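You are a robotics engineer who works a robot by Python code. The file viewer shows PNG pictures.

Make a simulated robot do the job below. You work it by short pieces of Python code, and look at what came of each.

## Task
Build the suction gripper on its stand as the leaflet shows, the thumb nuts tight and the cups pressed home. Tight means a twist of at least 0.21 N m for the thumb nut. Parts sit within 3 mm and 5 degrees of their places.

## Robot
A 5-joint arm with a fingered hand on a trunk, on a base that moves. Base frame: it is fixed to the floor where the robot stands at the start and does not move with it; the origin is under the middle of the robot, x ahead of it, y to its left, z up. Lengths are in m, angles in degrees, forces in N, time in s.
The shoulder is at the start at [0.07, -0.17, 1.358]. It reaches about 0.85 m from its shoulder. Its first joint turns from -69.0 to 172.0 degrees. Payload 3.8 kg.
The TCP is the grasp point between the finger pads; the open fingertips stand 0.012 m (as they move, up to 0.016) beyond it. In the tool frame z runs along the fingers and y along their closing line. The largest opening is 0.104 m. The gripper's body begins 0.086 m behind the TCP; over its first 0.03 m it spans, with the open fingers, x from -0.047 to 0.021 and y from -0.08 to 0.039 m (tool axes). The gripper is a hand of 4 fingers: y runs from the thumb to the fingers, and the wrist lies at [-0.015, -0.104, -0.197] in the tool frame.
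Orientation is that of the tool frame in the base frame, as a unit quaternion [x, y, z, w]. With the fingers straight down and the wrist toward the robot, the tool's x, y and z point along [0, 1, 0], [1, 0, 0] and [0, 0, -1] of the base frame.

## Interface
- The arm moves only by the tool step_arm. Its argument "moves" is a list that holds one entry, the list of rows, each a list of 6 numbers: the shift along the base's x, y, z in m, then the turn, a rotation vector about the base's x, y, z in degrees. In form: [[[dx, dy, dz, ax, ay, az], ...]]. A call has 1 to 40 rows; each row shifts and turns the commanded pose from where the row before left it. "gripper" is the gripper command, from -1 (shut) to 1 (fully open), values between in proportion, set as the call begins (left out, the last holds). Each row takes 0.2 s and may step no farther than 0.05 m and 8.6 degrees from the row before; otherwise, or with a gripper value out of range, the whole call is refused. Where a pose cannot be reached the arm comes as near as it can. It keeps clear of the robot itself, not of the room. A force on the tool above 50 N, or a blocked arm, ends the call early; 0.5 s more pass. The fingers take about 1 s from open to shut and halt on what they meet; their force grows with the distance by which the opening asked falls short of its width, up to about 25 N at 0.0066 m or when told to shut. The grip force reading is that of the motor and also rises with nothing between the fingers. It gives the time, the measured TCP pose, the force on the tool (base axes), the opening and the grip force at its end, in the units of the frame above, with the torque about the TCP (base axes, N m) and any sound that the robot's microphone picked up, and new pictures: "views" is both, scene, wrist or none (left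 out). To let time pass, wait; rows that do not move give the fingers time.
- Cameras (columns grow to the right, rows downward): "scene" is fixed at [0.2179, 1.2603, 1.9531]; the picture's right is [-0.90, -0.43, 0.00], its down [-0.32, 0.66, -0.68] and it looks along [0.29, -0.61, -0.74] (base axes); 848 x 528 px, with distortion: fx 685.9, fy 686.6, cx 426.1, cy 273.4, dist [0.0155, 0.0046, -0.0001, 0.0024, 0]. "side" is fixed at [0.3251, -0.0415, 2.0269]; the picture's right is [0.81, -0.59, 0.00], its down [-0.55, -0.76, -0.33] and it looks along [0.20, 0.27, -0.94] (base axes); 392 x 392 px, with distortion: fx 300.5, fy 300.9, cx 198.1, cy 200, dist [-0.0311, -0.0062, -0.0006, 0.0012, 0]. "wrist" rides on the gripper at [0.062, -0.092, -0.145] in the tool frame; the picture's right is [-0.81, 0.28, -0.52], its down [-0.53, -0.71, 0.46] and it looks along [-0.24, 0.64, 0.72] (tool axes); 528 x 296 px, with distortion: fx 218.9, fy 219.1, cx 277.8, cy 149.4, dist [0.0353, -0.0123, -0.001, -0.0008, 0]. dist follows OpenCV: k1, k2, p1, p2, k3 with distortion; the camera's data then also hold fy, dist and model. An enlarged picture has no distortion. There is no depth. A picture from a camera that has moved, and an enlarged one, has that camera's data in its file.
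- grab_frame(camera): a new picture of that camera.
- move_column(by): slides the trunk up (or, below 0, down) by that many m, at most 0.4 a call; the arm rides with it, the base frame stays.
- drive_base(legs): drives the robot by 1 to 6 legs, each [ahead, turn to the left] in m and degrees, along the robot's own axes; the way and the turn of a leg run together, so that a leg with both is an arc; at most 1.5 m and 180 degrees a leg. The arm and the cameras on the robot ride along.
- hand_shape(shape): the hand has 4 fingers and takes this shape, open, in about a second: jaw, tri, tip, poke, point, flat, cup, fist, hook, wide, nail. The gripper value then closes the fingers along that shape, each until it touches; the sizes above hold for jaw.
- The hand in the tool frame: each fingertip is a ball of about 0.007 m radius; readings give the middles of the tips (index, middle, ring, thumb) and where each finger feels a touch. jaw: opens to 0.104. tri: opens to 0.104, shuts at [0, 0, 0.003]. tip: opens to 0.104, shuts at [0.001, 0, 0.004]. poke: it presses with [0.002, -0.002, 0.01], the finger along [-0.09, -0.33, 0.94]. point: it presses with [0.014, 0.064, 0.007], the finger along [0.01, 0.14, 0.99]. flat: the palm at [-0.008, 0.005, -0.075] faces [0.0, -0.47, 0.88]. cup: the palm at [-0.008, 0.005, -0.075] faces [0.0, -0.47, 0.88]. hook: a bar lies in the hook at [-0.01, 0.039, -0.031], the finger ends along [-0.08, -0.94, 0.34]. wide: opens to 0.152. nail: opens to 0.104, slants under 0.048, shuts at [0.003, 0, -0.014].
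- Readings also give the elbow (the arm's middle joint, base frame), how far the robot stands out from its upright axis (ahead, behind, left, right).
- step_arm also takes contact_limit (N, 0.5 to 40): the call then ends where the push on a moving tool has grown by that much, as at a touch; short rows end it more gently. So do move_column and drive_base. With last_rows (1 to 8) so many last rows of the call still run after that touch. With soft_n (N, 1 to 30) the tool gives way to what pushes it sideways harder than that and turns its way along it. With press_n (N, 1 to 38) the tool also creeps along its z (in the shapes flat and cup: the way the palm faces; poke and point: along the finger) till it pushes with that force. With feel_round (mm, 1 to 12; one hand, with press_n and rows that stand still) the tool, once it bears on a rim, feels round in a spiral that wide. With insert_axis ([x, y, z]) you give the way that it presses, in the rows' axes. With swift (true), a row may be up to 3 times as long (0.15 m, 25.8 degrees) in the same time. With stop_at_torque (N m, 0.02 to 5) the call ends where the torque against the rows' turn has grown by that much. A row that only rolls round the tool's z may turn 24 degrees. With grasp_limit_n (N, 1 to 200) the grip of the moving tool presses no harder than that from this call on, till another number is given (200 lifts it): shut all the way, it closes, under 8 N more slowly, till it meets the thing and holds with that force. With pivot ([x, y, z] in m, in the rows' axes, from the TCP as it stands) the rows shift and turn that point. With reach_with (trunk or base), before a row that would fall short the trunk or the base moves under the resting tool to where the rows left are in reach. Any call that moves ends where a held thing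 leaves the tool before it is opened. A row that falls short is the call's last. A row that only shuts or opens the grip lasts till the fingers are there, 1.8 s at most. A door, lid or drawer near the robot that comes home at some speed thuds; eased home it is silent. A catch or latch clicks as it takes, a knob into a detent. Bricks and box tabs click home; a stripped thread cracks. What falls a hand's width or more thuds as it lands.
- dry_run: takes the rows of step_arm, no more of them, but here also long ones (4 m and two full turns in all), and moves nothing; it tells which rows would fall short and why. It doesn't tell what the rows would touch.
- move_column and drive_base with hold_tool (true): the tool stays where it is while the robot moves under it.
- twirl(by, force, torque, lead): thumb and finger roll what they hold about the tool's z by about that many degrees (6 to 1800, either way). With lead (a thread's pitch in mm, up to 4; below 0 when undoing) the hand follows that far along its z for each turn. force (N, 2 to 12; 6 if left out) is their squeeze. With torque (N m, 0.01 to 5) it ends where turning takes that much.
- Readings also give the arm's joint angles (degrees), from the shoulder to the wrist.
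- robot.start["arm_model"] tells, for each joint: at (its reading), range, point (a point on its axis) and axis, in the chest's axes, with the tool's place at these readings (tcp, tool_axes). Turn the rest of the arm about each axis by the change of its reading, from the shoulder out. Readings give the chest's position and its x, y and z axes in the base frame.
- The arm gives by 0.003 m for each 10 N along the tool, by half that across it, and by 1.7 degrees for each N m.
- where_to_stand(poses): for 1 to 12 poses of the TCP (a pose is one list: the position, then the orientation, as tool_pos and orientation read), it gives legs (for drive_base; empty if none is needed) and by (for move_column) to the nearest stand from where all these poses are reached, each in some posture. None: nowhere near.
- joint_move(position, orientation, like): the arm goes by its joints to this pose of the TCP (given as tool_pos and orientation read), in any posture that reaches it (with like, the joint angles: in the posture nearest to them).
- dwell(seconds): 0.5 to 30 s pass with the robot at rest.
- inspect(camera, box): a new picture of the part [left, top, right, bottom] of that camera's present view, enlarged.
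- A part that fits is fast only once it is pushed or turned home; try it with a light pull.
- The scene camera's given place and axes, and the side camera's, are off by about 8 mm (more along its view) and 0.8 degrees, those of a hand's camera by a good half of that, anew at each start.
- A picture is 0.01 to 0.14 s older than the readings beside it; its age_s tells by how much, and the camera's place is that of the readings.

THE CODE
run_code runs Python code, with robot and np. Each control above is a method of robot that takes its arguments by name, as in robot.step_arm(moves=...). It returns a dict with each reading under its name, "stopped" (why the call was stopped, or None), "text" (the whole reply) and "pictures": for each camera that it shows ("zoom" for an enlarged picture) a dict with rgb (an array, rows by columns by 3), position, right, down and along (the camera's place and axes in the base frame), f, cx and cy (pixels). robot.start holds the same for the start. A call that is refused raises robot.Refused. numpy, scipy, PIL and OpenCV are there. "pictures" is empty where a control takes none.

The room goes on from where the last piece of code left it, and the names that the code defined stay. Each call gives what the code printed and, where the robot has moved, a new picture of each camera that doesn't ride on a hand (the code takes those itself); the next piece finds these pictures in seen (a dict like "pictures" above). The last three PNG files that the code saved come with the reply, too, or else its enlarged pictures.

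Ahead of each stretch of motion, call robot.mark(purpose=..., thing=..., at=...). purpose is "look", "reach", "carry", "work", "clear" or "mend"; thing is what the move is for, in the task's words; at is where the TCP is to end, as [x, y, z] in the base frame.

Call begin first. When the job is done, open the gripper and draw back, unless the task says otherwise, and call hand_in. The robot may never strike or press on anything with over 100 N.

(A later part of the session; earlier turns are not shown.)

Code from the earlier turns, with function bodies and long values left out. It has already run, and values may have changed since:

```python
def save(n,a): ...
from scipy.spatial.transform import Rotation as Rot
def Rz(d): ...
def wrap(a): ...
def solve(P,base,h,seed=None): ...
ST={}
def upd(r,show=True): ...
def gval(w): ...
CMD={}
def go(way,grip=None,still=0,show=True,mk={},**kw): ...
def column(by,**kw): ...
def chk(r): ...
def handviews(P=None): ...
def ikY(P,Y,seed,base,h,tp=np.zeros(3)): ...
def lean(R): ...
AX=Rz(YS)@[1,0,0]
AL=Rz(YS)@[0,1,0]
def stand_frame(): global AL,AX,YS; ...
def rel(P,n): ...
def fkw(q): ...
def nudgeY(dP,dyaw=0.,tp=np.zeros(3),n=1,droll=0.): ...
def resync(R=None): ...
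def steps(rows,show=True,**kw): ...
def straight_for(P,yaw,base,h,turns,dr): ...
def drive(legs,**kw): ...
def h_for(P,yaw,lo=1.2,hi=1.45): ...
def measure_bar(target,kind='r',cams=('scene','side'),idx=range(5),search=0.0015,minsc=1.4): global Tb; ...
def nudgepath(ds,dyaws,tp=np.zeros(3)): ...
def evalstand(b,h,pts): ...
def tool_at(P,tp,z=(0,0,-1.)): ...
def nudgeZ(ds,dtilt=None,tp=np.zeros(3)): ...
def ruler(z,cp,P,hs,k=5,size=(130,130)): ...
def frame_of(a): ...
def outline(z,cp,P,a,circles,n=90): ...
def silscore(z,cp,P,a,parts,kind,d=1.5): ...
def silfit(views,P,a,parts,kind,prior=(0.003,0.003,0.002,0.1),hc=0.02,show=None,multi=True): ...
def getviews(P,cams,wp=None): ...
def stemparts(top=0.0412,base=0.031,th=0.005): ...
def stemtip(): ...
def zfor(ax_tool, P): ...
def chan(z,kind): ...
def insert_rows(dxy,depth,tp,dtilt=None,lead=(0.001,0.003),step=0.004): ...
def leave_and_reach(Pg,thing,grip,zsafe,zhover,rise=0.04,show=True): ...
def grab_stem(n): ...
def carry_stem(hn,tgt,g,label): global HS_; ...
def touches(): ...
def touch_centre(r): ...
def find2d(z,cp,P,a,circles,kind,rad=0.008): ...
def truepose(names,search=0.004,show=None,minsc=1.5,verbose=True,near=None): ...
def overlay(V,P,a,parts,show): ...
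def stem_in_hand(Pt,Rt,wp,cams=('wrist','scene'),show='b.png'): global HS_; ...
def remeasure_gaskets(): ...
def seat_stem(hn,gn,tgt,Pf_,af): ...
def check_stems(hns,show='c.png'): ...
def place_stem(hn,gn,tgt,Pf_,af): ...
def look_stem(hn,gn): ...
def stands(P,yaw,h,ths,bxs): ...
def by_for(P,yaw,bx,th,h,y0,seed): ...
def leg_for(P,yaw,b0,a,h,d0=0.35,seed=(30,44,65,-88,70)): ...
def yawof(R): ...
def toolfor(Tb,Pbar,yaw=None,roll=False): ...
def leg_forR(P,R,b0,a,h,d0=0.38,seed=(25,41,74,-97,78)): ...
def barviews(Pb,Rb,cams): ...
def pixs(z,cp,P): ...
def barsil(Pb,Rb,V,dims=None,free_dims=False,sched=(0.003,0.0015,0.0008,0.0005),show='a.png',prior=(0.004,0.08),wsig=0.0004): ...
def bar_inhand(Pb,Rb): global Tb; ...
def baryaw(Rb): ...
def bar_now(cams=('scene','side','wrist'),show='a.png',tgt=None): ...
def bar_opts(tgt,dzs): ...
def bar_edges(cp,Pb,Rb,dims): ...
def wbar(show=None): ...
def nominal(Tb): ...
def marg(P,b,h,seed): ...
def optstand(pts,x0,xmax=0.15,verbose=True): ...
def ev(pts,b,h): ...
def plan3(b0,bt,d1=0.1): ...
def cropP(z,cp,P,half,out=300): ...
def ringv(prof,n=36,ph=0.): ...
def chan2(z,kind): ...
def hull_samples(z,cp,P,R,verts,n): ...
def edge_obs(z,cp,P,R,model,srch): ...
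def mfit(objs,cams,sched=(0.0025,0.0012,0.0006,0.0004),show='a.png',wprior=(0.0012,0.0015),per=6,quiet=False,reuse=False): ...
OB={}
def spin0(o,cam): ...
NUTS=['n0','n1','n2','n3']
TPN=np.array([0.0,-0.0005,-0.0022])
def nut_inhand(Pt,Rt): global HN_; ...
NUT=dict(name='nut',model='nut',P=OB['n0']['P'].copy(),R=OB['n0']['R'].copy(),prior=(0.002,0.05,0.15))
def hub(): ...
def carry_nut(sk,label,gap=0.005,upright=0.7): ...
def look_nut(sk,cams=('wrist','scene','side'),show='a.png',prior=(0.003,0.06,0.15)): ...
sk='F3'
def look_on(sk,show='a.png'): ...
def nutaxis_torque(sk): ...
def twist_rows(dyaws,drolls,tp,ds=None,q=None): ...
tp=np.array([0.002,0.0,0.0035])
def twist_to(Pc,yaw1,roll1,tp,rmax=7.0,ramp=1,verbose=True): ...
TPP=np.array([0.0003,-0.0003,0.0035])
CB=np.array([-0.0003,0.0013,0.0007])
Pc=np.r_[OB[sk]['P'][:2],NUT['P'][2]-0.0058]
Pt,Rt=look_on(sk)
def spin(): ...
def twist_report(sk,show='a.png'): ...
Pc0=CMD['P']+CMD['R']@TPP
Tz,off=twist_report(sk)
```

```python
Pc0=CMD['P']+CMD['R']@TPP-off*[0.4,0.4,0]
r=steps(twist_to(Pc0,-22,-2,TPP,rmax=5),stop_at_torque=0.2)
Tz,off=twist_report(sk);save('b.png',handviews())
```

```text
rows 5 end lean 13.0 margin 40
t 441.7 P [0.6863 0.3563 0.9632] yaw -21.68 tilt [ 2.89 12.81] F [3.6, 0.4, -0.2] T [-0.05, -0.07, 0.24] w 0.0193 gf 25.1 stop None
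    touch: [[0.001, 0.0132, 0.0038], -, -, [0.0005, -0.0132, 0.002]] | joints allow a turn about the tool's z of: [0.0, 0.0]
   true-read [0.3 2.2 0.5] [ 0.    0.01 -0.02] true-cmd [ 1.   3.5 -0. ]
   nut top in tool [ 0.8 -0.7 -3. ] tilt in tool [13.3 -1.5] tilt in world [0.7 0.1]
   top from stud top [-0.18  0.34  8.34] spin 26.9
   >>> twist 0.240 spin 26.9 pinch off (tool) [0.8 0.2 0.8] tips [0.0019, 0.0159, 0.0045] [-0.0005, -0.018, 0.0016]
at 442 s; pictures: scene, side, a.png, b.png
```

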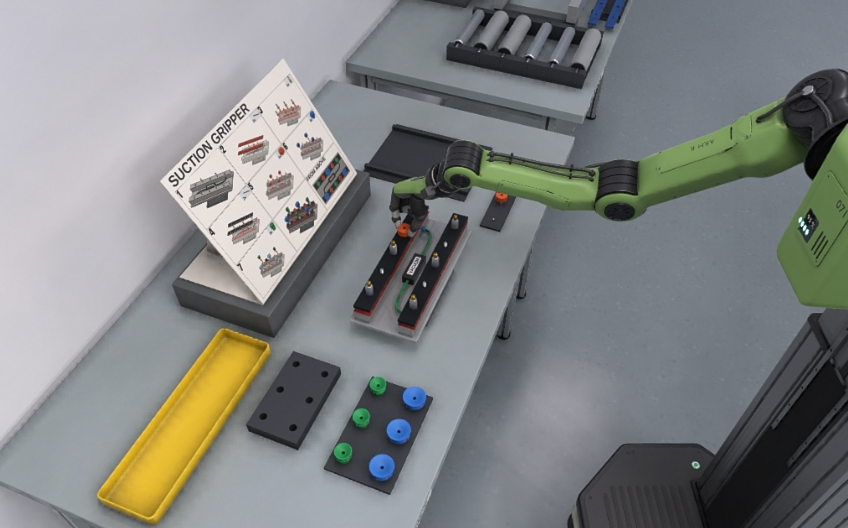

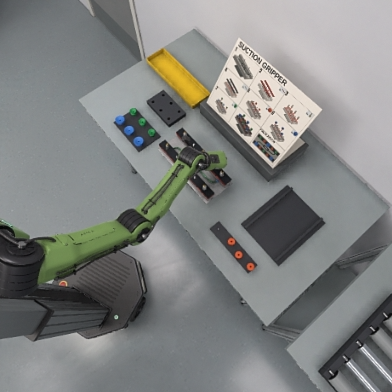

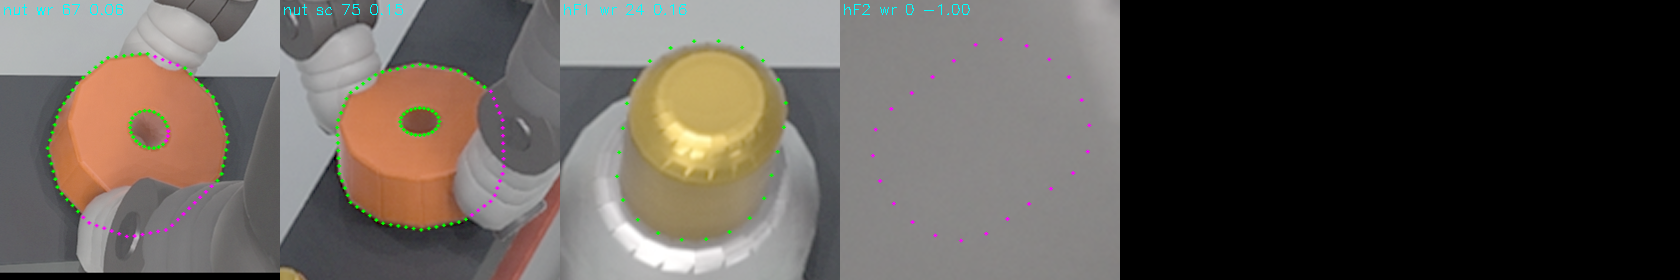

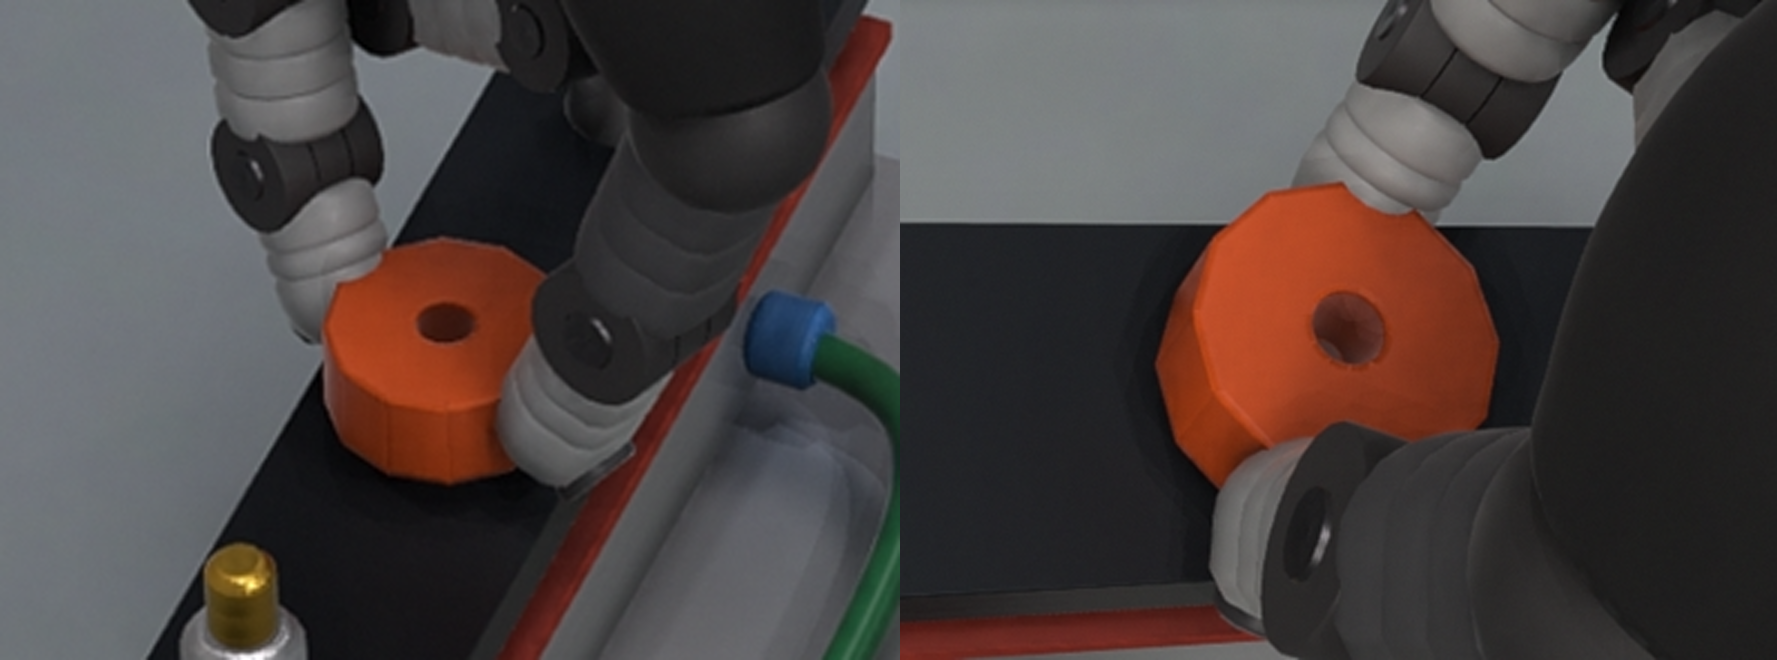

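```python
Pc0=CMD['P']+CMD['R']@TPP
r=steps(twist_to(Pc0,-37,-3,TPP,rmax=5),stop_at_torque=0.15)
Tz,off=twist_report(sk)
print([upd(robot.dwell(seconds=0.5),False)['ft_torque'] for _ in range(1)])
```

```text
rows 6 end lean 29.9 margin 41
t 443.4 P [0.6862 0.3554 0.9643] yaw -36.42 tilt [15.01 24.28] F [3.3, -0.6, 1.2] T [-0.1, -0.15, 0.32] w 0.0194 gf 25.7 stop None
    touch: [[0.0, 0.0128, 0.0042], -, -, [0.0018, -0.0136, 0.003]] | joints allow a turn about the tool's z of: [0.0, 0.0]
   true-read [-1.1  3.5 -0.4] [-0.01  0.03  0.04] true-cmd [0.3 4.5 0.6]
   nut top in tool [ 1.8  0.8 -2.2] tilt in tool [28.2 -1.9] tilt in world [ 0.5 -0.7]
   top from stud top [-0.11  0.11  8.19] spin 11.5
   >>> twist 0.320 spin 11.5 pinch off (tool) [ 1.4 -1.4  0.7] tips [0.0007, 0.0164, 0.0044] [0.001, -0.0185, 0.0013]
[[-0.12, -0.12, 0.35]]
at 444 s; pictures: scene, side, a.png
```

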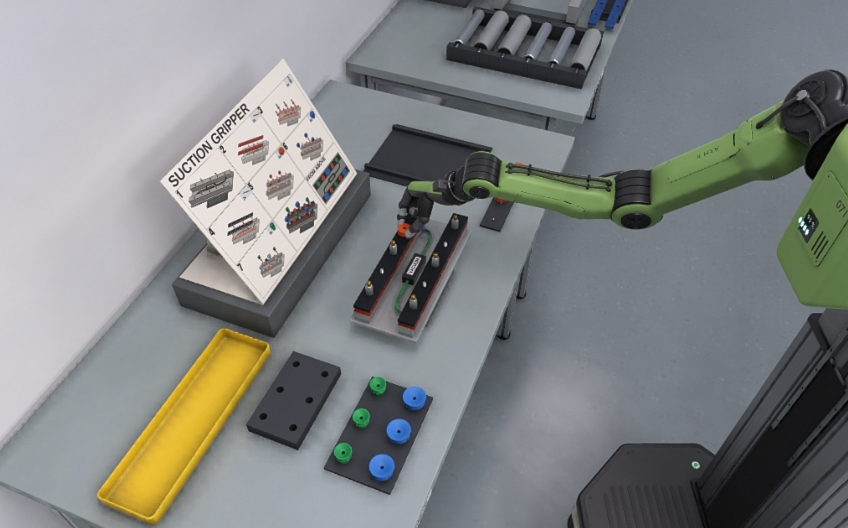

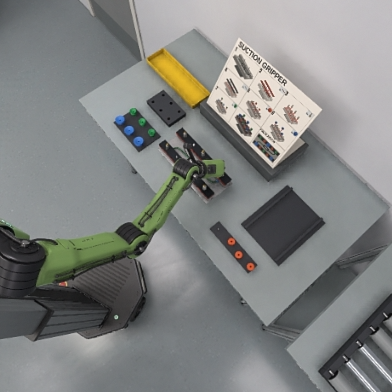

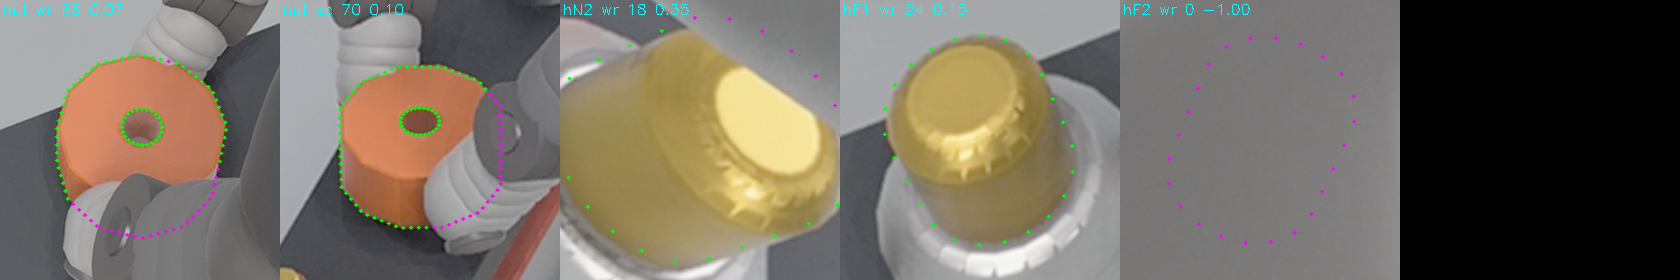

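```python
OB['nutF3']=dict(name='nutF3',model='nut',P=NUT['P'].copy(),R=NUT['R'].copy());NUTS.remove('n0');TW={'F3':0.33}
def reach_nut(n,cleared,label):
    Pg=tool_at(OB[n]['P'],TPN)-CB
    leave_and_reach(Pg,(cleared,label),0.041,1.02,0.93)
def grab_nut(n):
    for i in range(2):
        Pt,Rt=mfit([OB[k] for k in NUTS],('wrist',),show='a.png');g=(OB[n]['P']-Pt)@Rt;print('nut in tool',(g*1e3).round(1))
        er=g-TPN
        if i==1 or(abs(er[0])<0.002 and abs(er[1])<0.002 and abs(er[2])<0.002):break
        chk(steps(nudgeZ([Rt@(er*0.75)])))
    assert np.linalg.norm(g-TPN)<0.004
    chk(steps([[0]*6],gripper=-1,grasp_limit_n=7))
    assert 0.017<ST['gripper_width']<0.028 and len(touches())==2
    NUTS.remove(n);NUT.update(P=OB[n]['P'].copy(),R=OB[n]['R'].copy(),prior=(0.002,0.05,0.2))
    Pt,Rt=mfit([NUT]+[OB[k] for k in NUTS],('wrist','scene'),show='b.png');nut_inhand(Pt,Rt)
reach_nut('n1','first thumb nut','second thumb nut')
grab_nut('n1')
```

```text
t 445.4 P [0.6865 0.3545 0.9628] yaw -36.85 tilt [14.93 24.36] F [-0.4, -0.6, 0.6] T [0.0, 0.01, 0.03] w 0.0415 gf 0.1 stop None
    mean force: [0.71, -0.4, -0.12] | joints allow a turn about the tool's z of: [0.0, 0.0]
t 448.8 P [0.5756 0.0717 0.871 ] yaw -57.84 tilt [-0.33 -0.1 ] F [0.1, -0.2, -0.4] T [0.01, -0.01, -0.04] w 0.0415 gf 0.0 stop None
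    joints allow a turn about the tool's z of: [0.0, 0.0]
    aim [0.575  0.0738 0.8712] yaw -57.80 err [ 0.6 -2.1 -0.2] rows 15 margin 12
   true-read [-0.2  2.6  1.3] [-0.02 -0.   -0.  ] true-cmd [0.4 0.5 1.1]
nut in tool [-0.2 -1.6 -1.8]
t 450.3 P [0.5757 0.0717 0.8712] yaw -57.84 tilt [-0.33 -0.1 ] F [0.3, 0.1, -0.3] T [0.0, -0.01, 0.02] w 0.0207 gf 6.9 stop None
    mean force: [0.19, 0.07, 0.08] | touch: [[0.0, 0.0125, 0.0043], -, -, [0.0008, -0.0143, 0.0032]] | joints allow a turn about the tool's z of: [0.0, 0.0]
   true-read [-0.   2.3  0.8] [-0. -0. -0.] true-cmd [0.7 0.2 0.8]
   nut top in tool [-1.1 -0.1 -1.2] tilt in tool [-2.9  1.2] tilt in world [-1.5 -2.4]
at 450 s; pictures: scene, side, a.png, b.png
```

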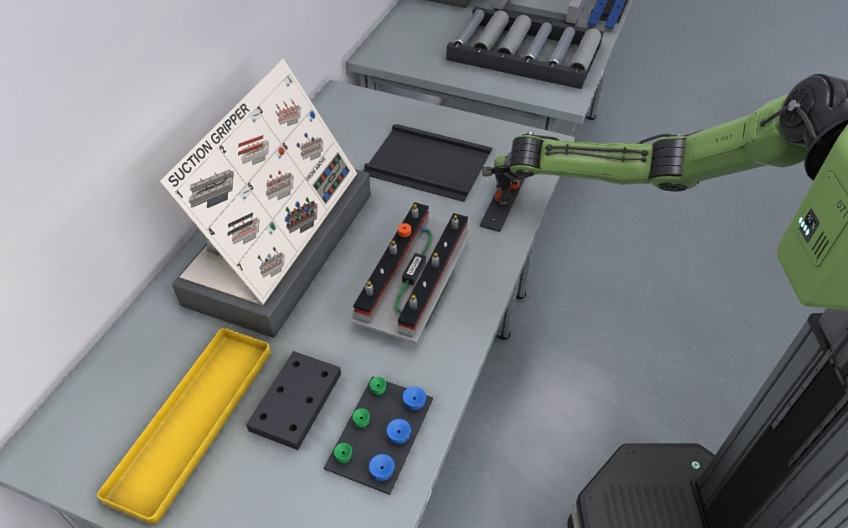

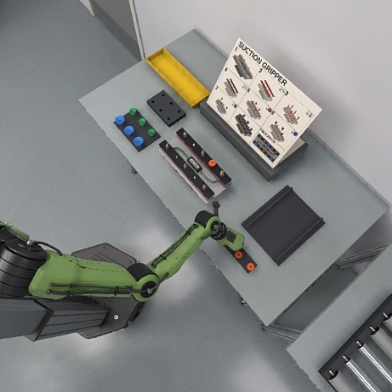

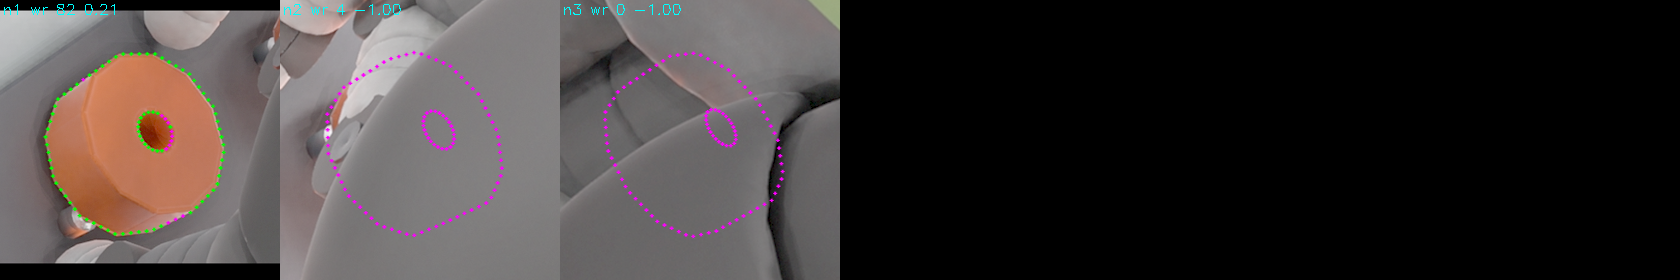

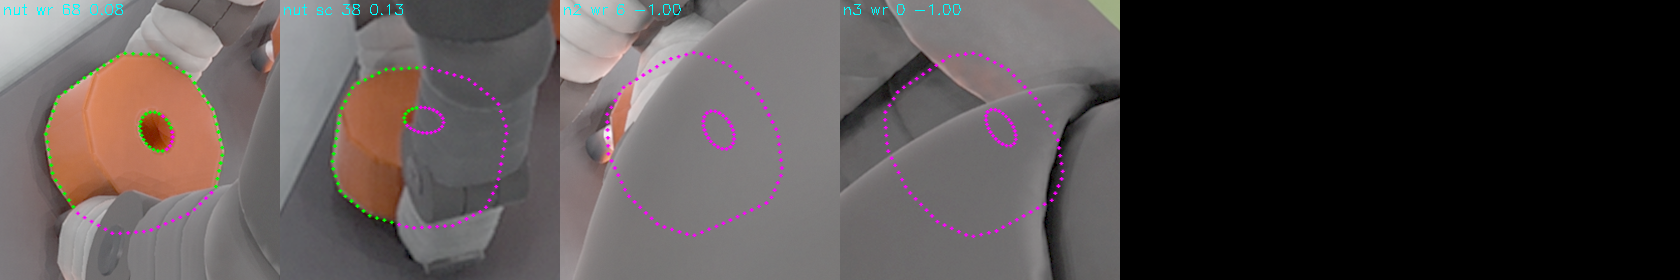

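```python
def carry_nut(sk,label,gap=0.003,upright=0.7):
    Ph=OB[sk]['P']+[0,0,gap];a=HN_[1][:,2]*upright+np.array([0,0,-1.])*(1-upright);a/=np.linalg.norm(a)
    zt=zfor(a,Ph+[0,0,.016]);Pg=tool_at(Ph,hub(),zt)-CB
    robot.mark(purpose='carry',thing=label,at=(Pg-[0,0,gap+0.005]).tolist())
    P=CMD['P'];d=(Pg-P)*[1,1,0];d/=np.linalg.norm(d)
    chk(go([P+[0,0,0.045],np.r_[(P+d*(0.22-P[1])/d[1])[:2],1.018],np.r_[Pg[:2],1.018],Pg],mk=dict(vmax=.04,rmax=7.5,blend=.03,Rt=zt)))
sk='F1';carry_nut(sk,'second thumb nut onto the far bar left stud')
e=look_nut(sk)
```

```text
t 454.0 P [0.6785 0.4729 0.979 ] yaw 16.85 tilt [ 1.41 -1.76] F [-0.2, -1.0, -0.6] T [0.01, 0.01, 0.01] w 0.0205 gf 7.0 stop None
    touch: [[-0.0002, 0.0119, 0.0042], -, -, [0.0023, -0.0139, 0.0024]] | joints allow a turn about the tool's z of: [0.0, 0.0]
    aim [0.6789 0.473  0.9775] yaw 16.82 err [-0.4 -0.1  1.5] rows 16 margin 24
   true-read [-0.9  0.5  1.3] [ 0.01 -0.    0.04] true-cmd [-1.3  0.4  2.8]
   nut top in tool [ 1.4 -1.1 -2.2] tilt in tool [-3.   3.5] tilt in world [ 2.9 -0.1]
   hub from stud top (AX,AL,z) [-3.32  1.26  5.96] top [-2.42  1.16 23.94]
at 454 s; pictures: scene, side, a.png
```

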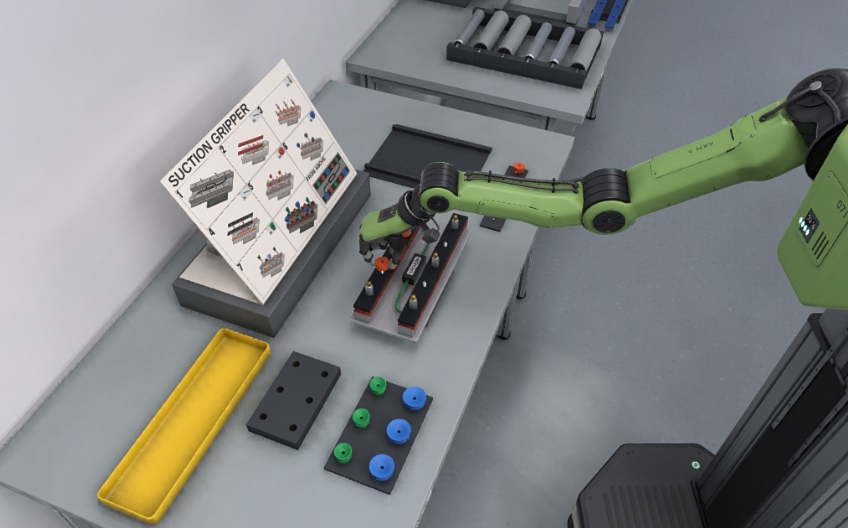

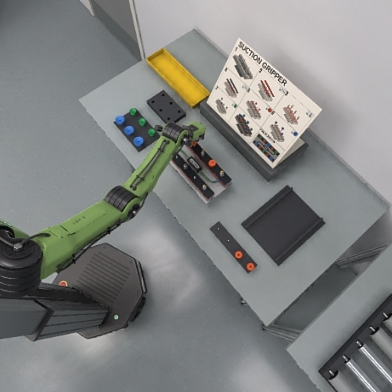

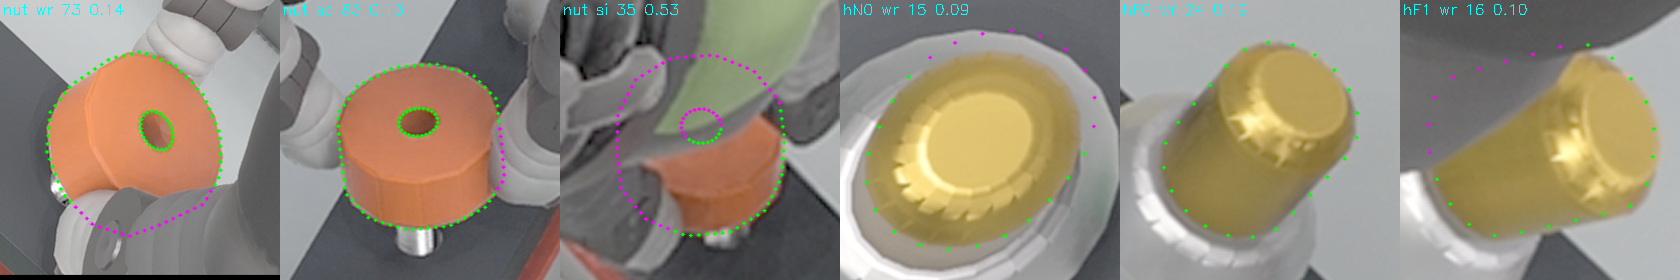

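```python
NB=-0.0004*AX+0.0003*AL
def set_nut(sk,e):
    for i in range(3):
        d=(NB-e)*[1,1,0]
        if np.linalg.norm(d)<0.0009:break
        dt=np.cross(NUT['R'][:,2]-[0.017,0,0],[0,0,1.])*0.5;d[2]=min(0,0.0025-e[2])
        chk(steps(nudgeZ([d*0.6,d],dt,hub())));e=look_nut(sk,cams=('wrist','scene'))
    else:
        d=(NB-e)*[1,1,0]
        if np.linalg.norm(d)>0.0012:return e
    depth=e[2]+0.0062;zs=np.linspace(0,depth,7)[1:]
    r=steps(nudgeZ([d+[0,0,-z] for z in zs],None,hub()),contact_limit=3)
    return look_nut(sk,cams=('wrist','scene'))
e=set_nut(sk,e)
```

```text
t 454.8 P [0.6812 0.471  0.975 ] yaw 17.44 tilt [ 2.26 -1.95] F [-0.5, -0.2, -0.2] T [0.02, -0.01, 0.0] w 0.0192 gf 7.1 stop None
    touch: [[-0.0002, 0.0119, 0.0035], -, -, [0.0008, -0.014, 0.0027]] | joints allow a turn about the tool's z of: [0.0, 0.0]
   true-read [-1.3  0.7  1. ] [0.   0.01 0.03] true-cmd [-1.7 -0.5  1.9]
   nut top in tool [ 2.1 -1.  -2.4] tilt in tool [-2.5  2.9] tilt in world [1.2 0.4]
   hub from stud top (AX,AL,z) [-0.77 -0.05  1.77] top [-0.38  0.07 19.77]
t 456.2 P [0.6804 0.4716 0.9673] yaw 17.37 tilt [ 2.17 -1.88] F [-1.9, -0.1, 1.2] T [0.01, -0.01, 0.01] w 0.0188 gf 7.2 stop None
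    touch: [[0.0001, 0.0116, 0.004], -, -, [-0.0001, -0.0149, 0.0036]] | joints allow a turn about the tool's z of: [0.0, 0.0]
   true-read [-1.8  0.5  0.5] [-0.03  0.01  0.02] true-cmd [-3.3 -0.6  1.7]
   nut top in tool [ 1.5  0.3 -3.3] tilt in tool [-3.2  2.6] tilt in world [ 1.3 -0.4]
   hub from stud top (AX,AL,z) [-0.63  0.45 -5.4 ] top [-0.24  0.3  12.6 ]
at 456 s; pictures: scene, side, a.png
```

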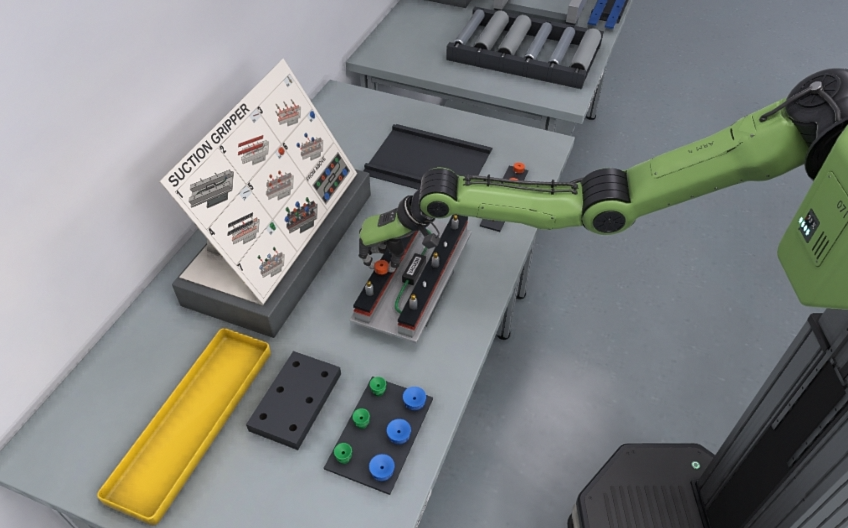

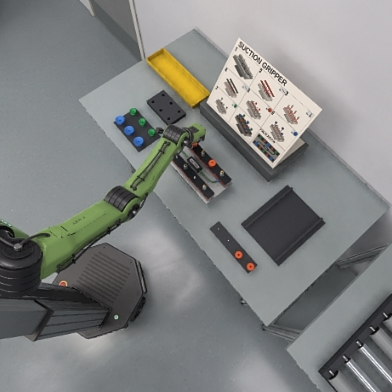

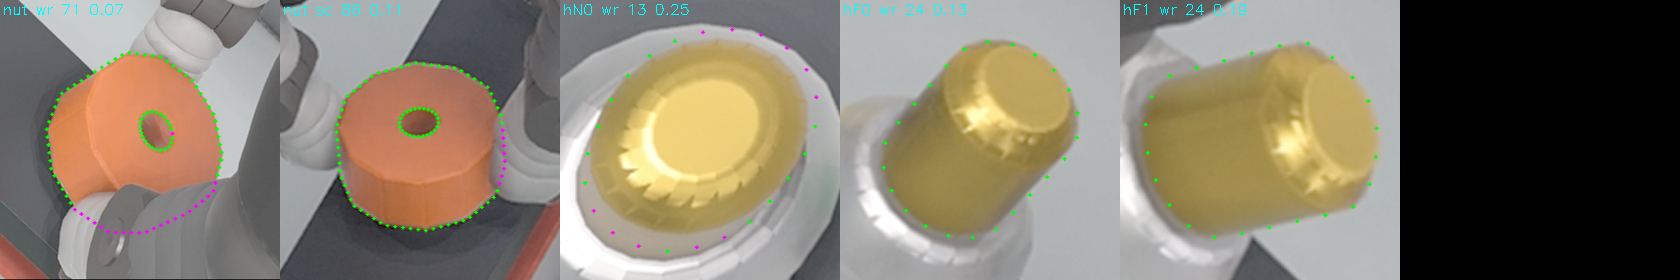

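```python
robot.mark(purpose='work',thing='second thumb nut: screw it down tight',at=(ST['P']-[0,0,0.004]).tolist())
chk(steps([[0]*6],grasp_limit_n=13))
r=upd(robot.twirl(by=1500,force=12,lead=1.2,torque=0.27));resync();print(ST['fingertips'])
Pt,Rt=look_on(sk)
```

```text
t 456.7 P [0.6804 0.4717 0.9672] yaw 17.37 tilt [ 2.17 -1.88] F [-1.3, -0.8, -0.3] T [0.0, -0.01, 0.0] w 0.0183 gf 13.5 stop None
    mean force: [-1.11, -0.23, 0.68] | touch: [[0.0, 0.0129, 0.0045], -, -, [0.0009, -0.0154, 0.0028]] | joints allow a turn about the tool's z of: [0.0, 0.0]
t 520.0 P [0.6812 0.471  0.963 ] yaw 17.28 tilt [ 2.17 -1.88] F [-1.9, 0.1, -0.5] T [-0.02, 0.04, -0.04] w 0.0213 gf 12.2 stop the wrist has no room to roll
    mean force: [-1.3, -0.16, -0.03] | touch: [[0.0022, 0.011, 0.0043], -, -, [0.0005, -0.0167, 0.0034]] | fingers rolled: 1165.0 | strokes: 29 | stopped: the wrist has no room to roll
[[0.0013, 0.015, 0.004], [-0.0079, -0.0023, -0.0587], [-0.0256, -0.0054, -0.0654], [0.001, -0.0212, 0.0029]]
   true-read [-1.6  0.3  0.3] [-0.02  0.01  0.03] true-cmd [-2.6 -0.4  0.8]
   nut top in tool [ 2.6 -0.5 -3.9] tilt in tool [-2.5  2.4] tilt in world [0.9 0.3]
   top from stud top [-0.35  0.39  8.63] spin 27.7
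at 520 s; pictures: scene, side, a.png
```

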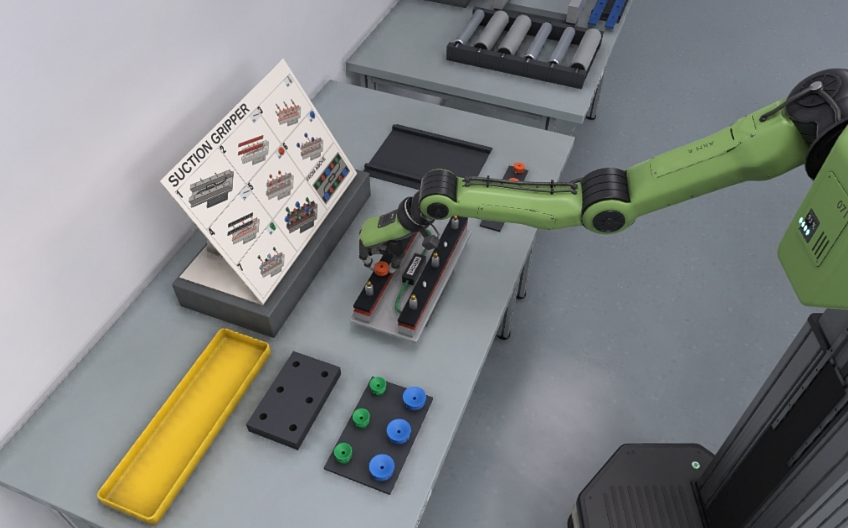

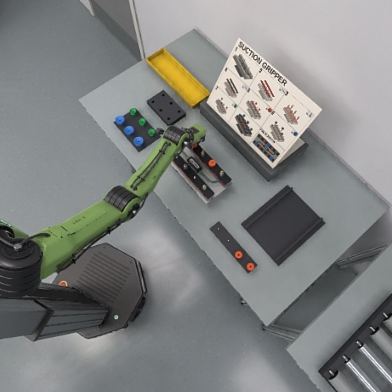

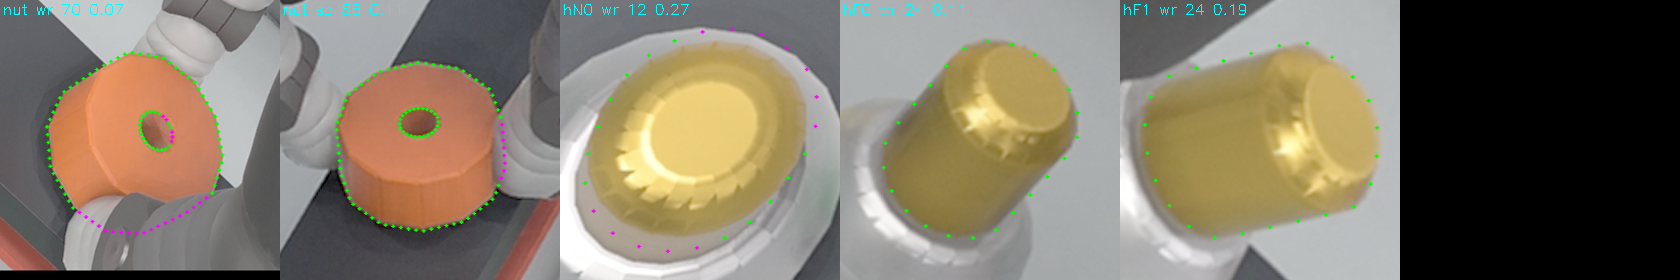

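```python
def windback(sk):
    Pc=np.r_[OB[sk]['P'][:2],NUT['P'][2]-0.0058];y0=solve(Pc,ST['base'],ST['h'],ST['q'])[1]
    Pt=mfit.last if False else None
    chk(steps([[0]*6]*(1 if ST['finger_force']>2 else 0)+twist_to(Pc-CBk,y0+28,-2,TPP),gripper=gval(0.038),grasp_limit_n=200))
    Pt,Rt=look_on(sk,None);off=Pt+Rt@TPP-Pc;print('pinch from centre',((off@Rt)*1e3).round(1),'y0 %.1f'%y0)
    return y0,off
def stroke(sk,y0,off):
    assert np.linalg.norm(off)<0.0035
    s0=spin();chk(steps([[0]*6],gripper=-1))
    Pc0=CMD['P']+CMD['R']@TPP-off*[0.6,0.6,0]
    r=steps(twist_to(Pc0,y0-16,-2,TPP,rmax=5.5),stop_at_torque=0.32)
    Tz,off=twist_report(sk)
    if Tz<0.29 and not r['stopped']:
        r=steps(twist_to(CMD['P']+CMD['R']@TPP-off*[0.3,0.3,0],y0-16-min(16,max(6,(0.31-Tz)/0.005)),-3,TPP,rmax=5.5),stop_at_torque=0.15)
        Tz,off=twist_report(sk)
    return Tz
CBk=np.array([-0.0016,0.0003,0.0009])
y0,off=windback(sk)
Tz=stroke(sk,y0,off)
```

```text
rows 6 end lean -19.6 margin 29
t 522.7 P [0.6797 0.4754 0.965 ] yaw 42.14 tilt [ 11.53 -15.55] F [0.1, -0.2, 0.0] T [0.02, 0.0, -0.03] w 0.0363 gf 0.1 stop None
    joints allow a turn about the tool's z of: [0.0, 0.0]
   true-read [0.1 0.  2.3] [-0.01  0.03 -0.02] true-cmd [-0.1  1.4  3.6]
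   nut top in tool [-0.1 -2.2  0.4] tilt in tool [-20.8  -0.8] tilt in world [ 2.  -0.4]
   top from stud top [-0.28  0.31  8.64] spin 28.6
pinch from centre [-1.1  1.7 -2.5] y0 14.0
t 524.2 P [0.6796 0.4753 0.9649] yaw 42.02 tilt [ 11.66 -15.52] F [0.8, -0.1, -0.3] T [0.04, -0.04, 0.05] w 0.0174 gf 25.2 stop None
    mean force: [0.03, -0.26, 0.09] | touch: [[0.0002, 0.0122, 0.0036], -, -, [0.0002, -0.0148, 0.0028]] | joints allow a turn about the tool's z of: [0.0, 0.0]
    rows 11 end lean 10.5 margin 29
t 528.0 P [0.688  0.4778 0.9646] yaw 4.06 tilt [-1.77  6.65] F [11.7, 5.6, -5.5] T [0.02, -0.03, 0.04] w 0.0089 gf 24.8 stop stopped in row 11: the held thing left the tool; the commanded pose is now the measured one
    touch: [[0.0025, 0.0067, -0.0001], -, -, -] | joints allow a turn about the tool's z of: [0.0, 0.0] | stopped in row 11: the held thing left the tool; the commanded pose is now the measured one
   true-read [-0.3  1.7  1.4] [-0.04  0.01  0.06] true-cmd [ 4.6  3.8 -0.6]
   nut top in tool [-5.1 -9.9 -1.3] tilt in tool [ 5.9 -0. ] tilt in world [ 1.4 -0.8]
   top from stud top [-0.33  0.17  8.39] spin 8.8
   >>> twist 0.020 spin 8.8 pinch off (tool) [ 6.1  9.4 -1. ] tips [0.0013, 0.0082, 0.0028] [0.0107, 0.012, -0.0081]
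at 529 s; pictures: scene, side, a.png
```

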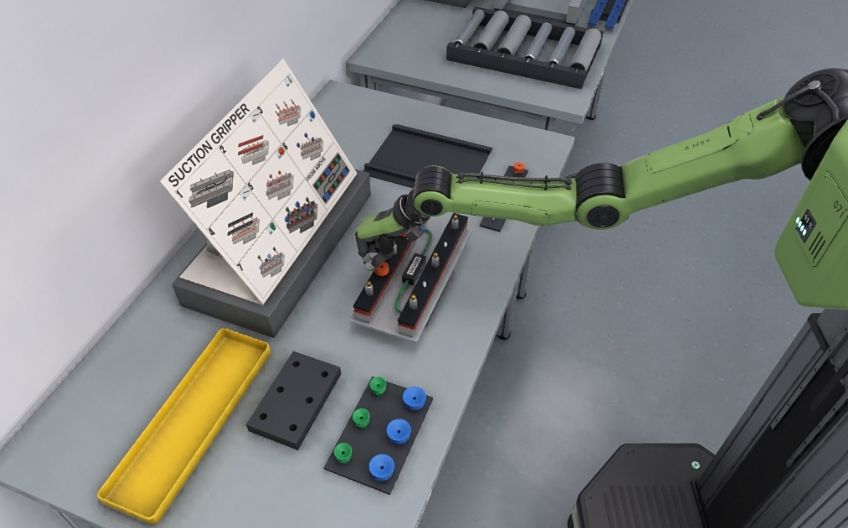

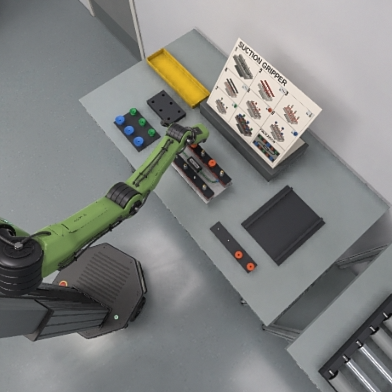

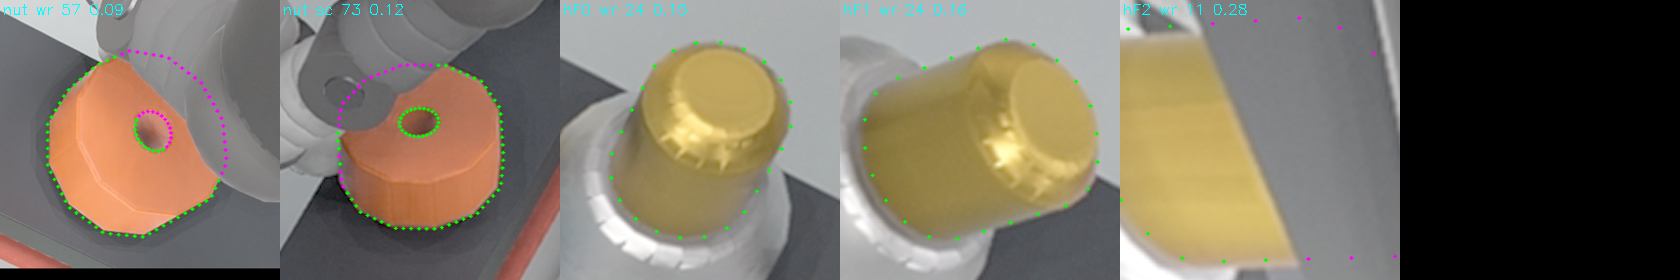

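```python
robot.mark(purpose='mend',thing='second thumb nut: take a new grip after the thumb slipped off',at=np.r_[OB[sk]['P'][:2],NUT['P'][2]-0.003].tolist())
Pc=np.r_[OB[sk]['P'][:2],NUT['P'][2]-0.0068]
chk(steps(nudgeZ([[0,0,0.007],[-0.002,-0.002,0.014]]),gripper=gval(0.04)))
print(ST['fingertips'])
rows=twist_to(Pc-CB+[0,0,0.012],y0+28,-3,TPP)+[np.r_[0,0,-0.006,0,0,0]]
chk(steps(rows));chk(steps(twist_to(Pc-CB,y0+28,-3,TPP)))
Pt,Rt=look_on(sk);off=Pt+Rt@TPP-Pc;print('pinch from centre',((off@Rt)*1e3).round(1),(off*1e3).round(1),ST['fingertips']);save('b.png',handviews())
```

```text
t 529.9 P [0.6798 0.4737 0.9822] yaw 3.57 tilt [-1.74  6.66] F [-0.4, 0.0, 0.0] T [-0.01, -0.01, 0.0] w 0.0401 gf 0.1 stop None
    joints allow a turn about the tool's z of: [0.0, 0.0]
[[0.0002, 0.0273, 0.0035], [-0.0088, -0.0026, -0.0469], [-0.0248, -0.0067, -0.0562], [0.0003, -0.0287, 0.0032]]
    rows 8 end lean -19.2 margin 29
t 532.7 P [0.6788 0.4736 0.9695] yaw 42.08 tilt [ 10.61 -16.01] F [0.1, 0.0, 0.2] T [0.03, 0.01, -0.01] w 0.0401 gf 0.0 stop None
    joints allow a turn about the tool's z of: [0.0, 0.0]
    rows 1 end lean -19.3 margin 29
t 533.2 P [0.6783 0.4719 0.964 ] yaw 42.08 tilt [ 10.61 -16.01] F [-0.1, -1.0, 1.0] T [0.05, 0.02, -0.02] w 0.0401 gf 0.1 stop None
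    joints allow a turn about the tool's z of: [0.0, 0.0]
   true-read [-0.6  0.6  0.5] [-0.02  0.03 -0.02] true-cmd [-0.9 -0.6  1.8]
   nut top in tool [-0.4  1.1 -2.7] tilt in tool [-20.1  -1.9] tilt in world [ 1.6 -0.1]
   top from stud top [-0.31  0.37  8.67] spin 7.5
pinch from centre [-1.2 -1.8 -0.6] [-0.6 -1.9  1.1] [[0.0002, 0.0273, 0.0035], [-0.0088, -0.0026, -0.0469], [-0.0248, -0.0067, -0.0562], [0.0003, -0.0287, 0.0032]]
at 533 s; pictures: scene, side, a.png, b.png
```

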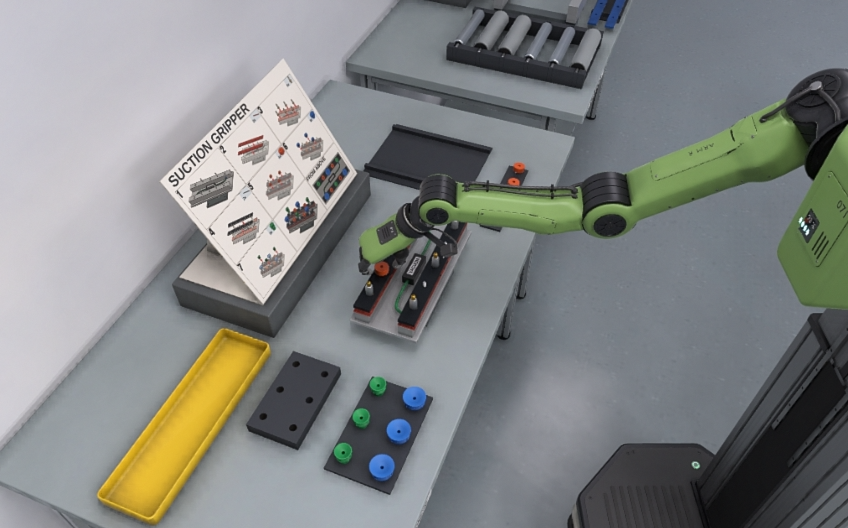

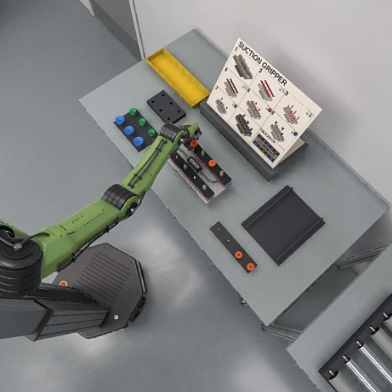

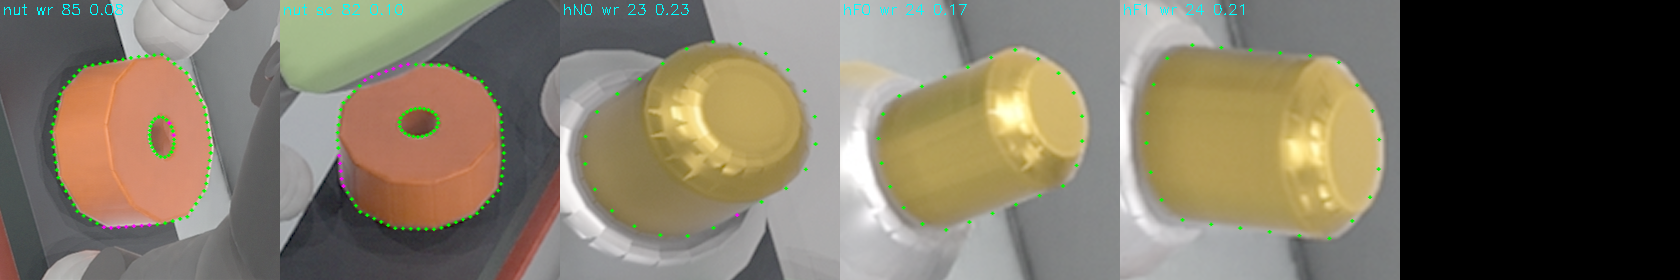

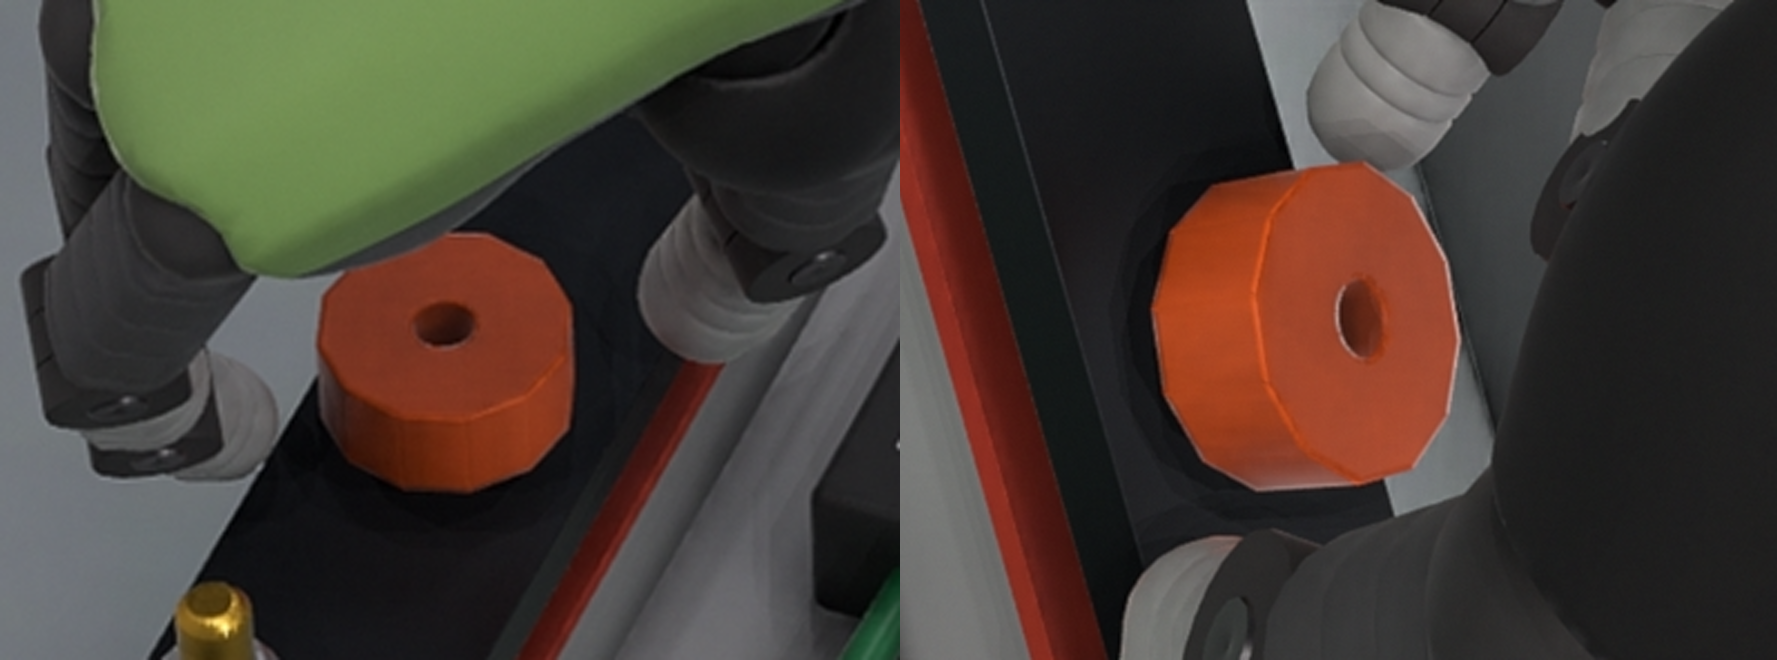

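```python
Pc=np.r_[OB[sk]['P'][:2],NUT['P'][2]-0.007]
chk(steps(twist_to(CMD['P']+CMD['R']@TPP-(Pt+Rt@TPP-Pc)*[0.6,0.6,1],y0+28,0,TPP)))
Pt,Rt=look_on(sk,None);off=Pt+Rt@TPP-Pc;print('pinch from centre',((off@Rt)*1e3).round(1),(off*1e3).round(1))
assert abs(off[2])<0.0015 and np.linalg.norm(off)<0.0035
robot.mark(purpose='work',thing='second thumb nut: tighten',at=CMD['P'].tolist())
chk(steps([[0]*6],gripper=-1))
r=steps(twist_to(CMD['P']+CMD['R']@TPP-off*[0.4,0.4,0],y0+2,-0.5,TPP,rmax=5),stop_at_torque=0.32)
Tz,off=twist_report(sk);save('b.png',handviews())
```

```text
rows 1 end lean -20.3 margin 29
t 533.8 P [0.6789 0.4746 0.9628] yaw 41.93 tilt [ 13.23 -14.67] F [-0.9, 0.0, -0.4] T [0.05, 0.02, -0.01] w 0.0401 gf 0.1 stop None
    joints allow a turn about the tool's z of: [0.0, 0.0]
   true-read [0.7 0.1 0.9] [ 0.02  0.03 -0.03] true-cmd [0.7 0.6 1.9]
   nut top in tool [-1.  -1.7 -3.2] tilt in tool [-21.    0.9] tilt in world [ 1.6 -0.4]
   top from stud top [-0.29  0.31  8.57] spin 8.0
pinch from centre [-0.6  1.3  0.1] [1.4 0.4 0.1]
t 535.3 P [0.6796 0.474  0.963 ] yaw 41.94 tilt [ 13.32 -14.71] F [-0.1, -1.2, -0.1] T [0.02, 0.01, -0.11] w 0.0197 gf 25.2 stop None
    mean force: [0.24, 0.01, 0.04] | touch: [[0.002, 0.0134, 0.0032], -, -, [0.0007, -0.0134, 0.0018]] | joints allow a turn about the tool's z of: [0.0, 0.0]
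    rows 8 end lean -1.5 margin 29
t 537.4 P [0.6789 0.4751 0.9613] yaw 16.51 tilt [ 0.37 -1.42] F [0.6, 2.6, -0.3] T [0.02, -0.05, 0.28] w 0.0166 gf 25.4 stop None
    touch: [[0.0002, 0.0124, 0.0027], -, -, [-0.005, -0.0125, 0.0017]] | joints allow a turn about the tool's z of: [0.0, 0.0]
   true-read [-1.8  0.7  1.1] [-0.02 -0.    0.03] true-cmd [-2.   2.9  0.6]
   nut top in tool [-2.5  0.6 -4.4] tilt in tool [-2.1  0.7] tilt in world [ 0.8 -0.3]
   top from stud top [-0.27  0.27  8.44] spin 10.2
   >>> twist 0.275 spin 10.2 pinch off (tool) [ 2.7 -0.9  2.1] tips [0.0005, 0.0139, 0.0032] [-0.006, -0.0166, 0.0017]
at 537 s; pictures: scene, side, a.png, b.png
```

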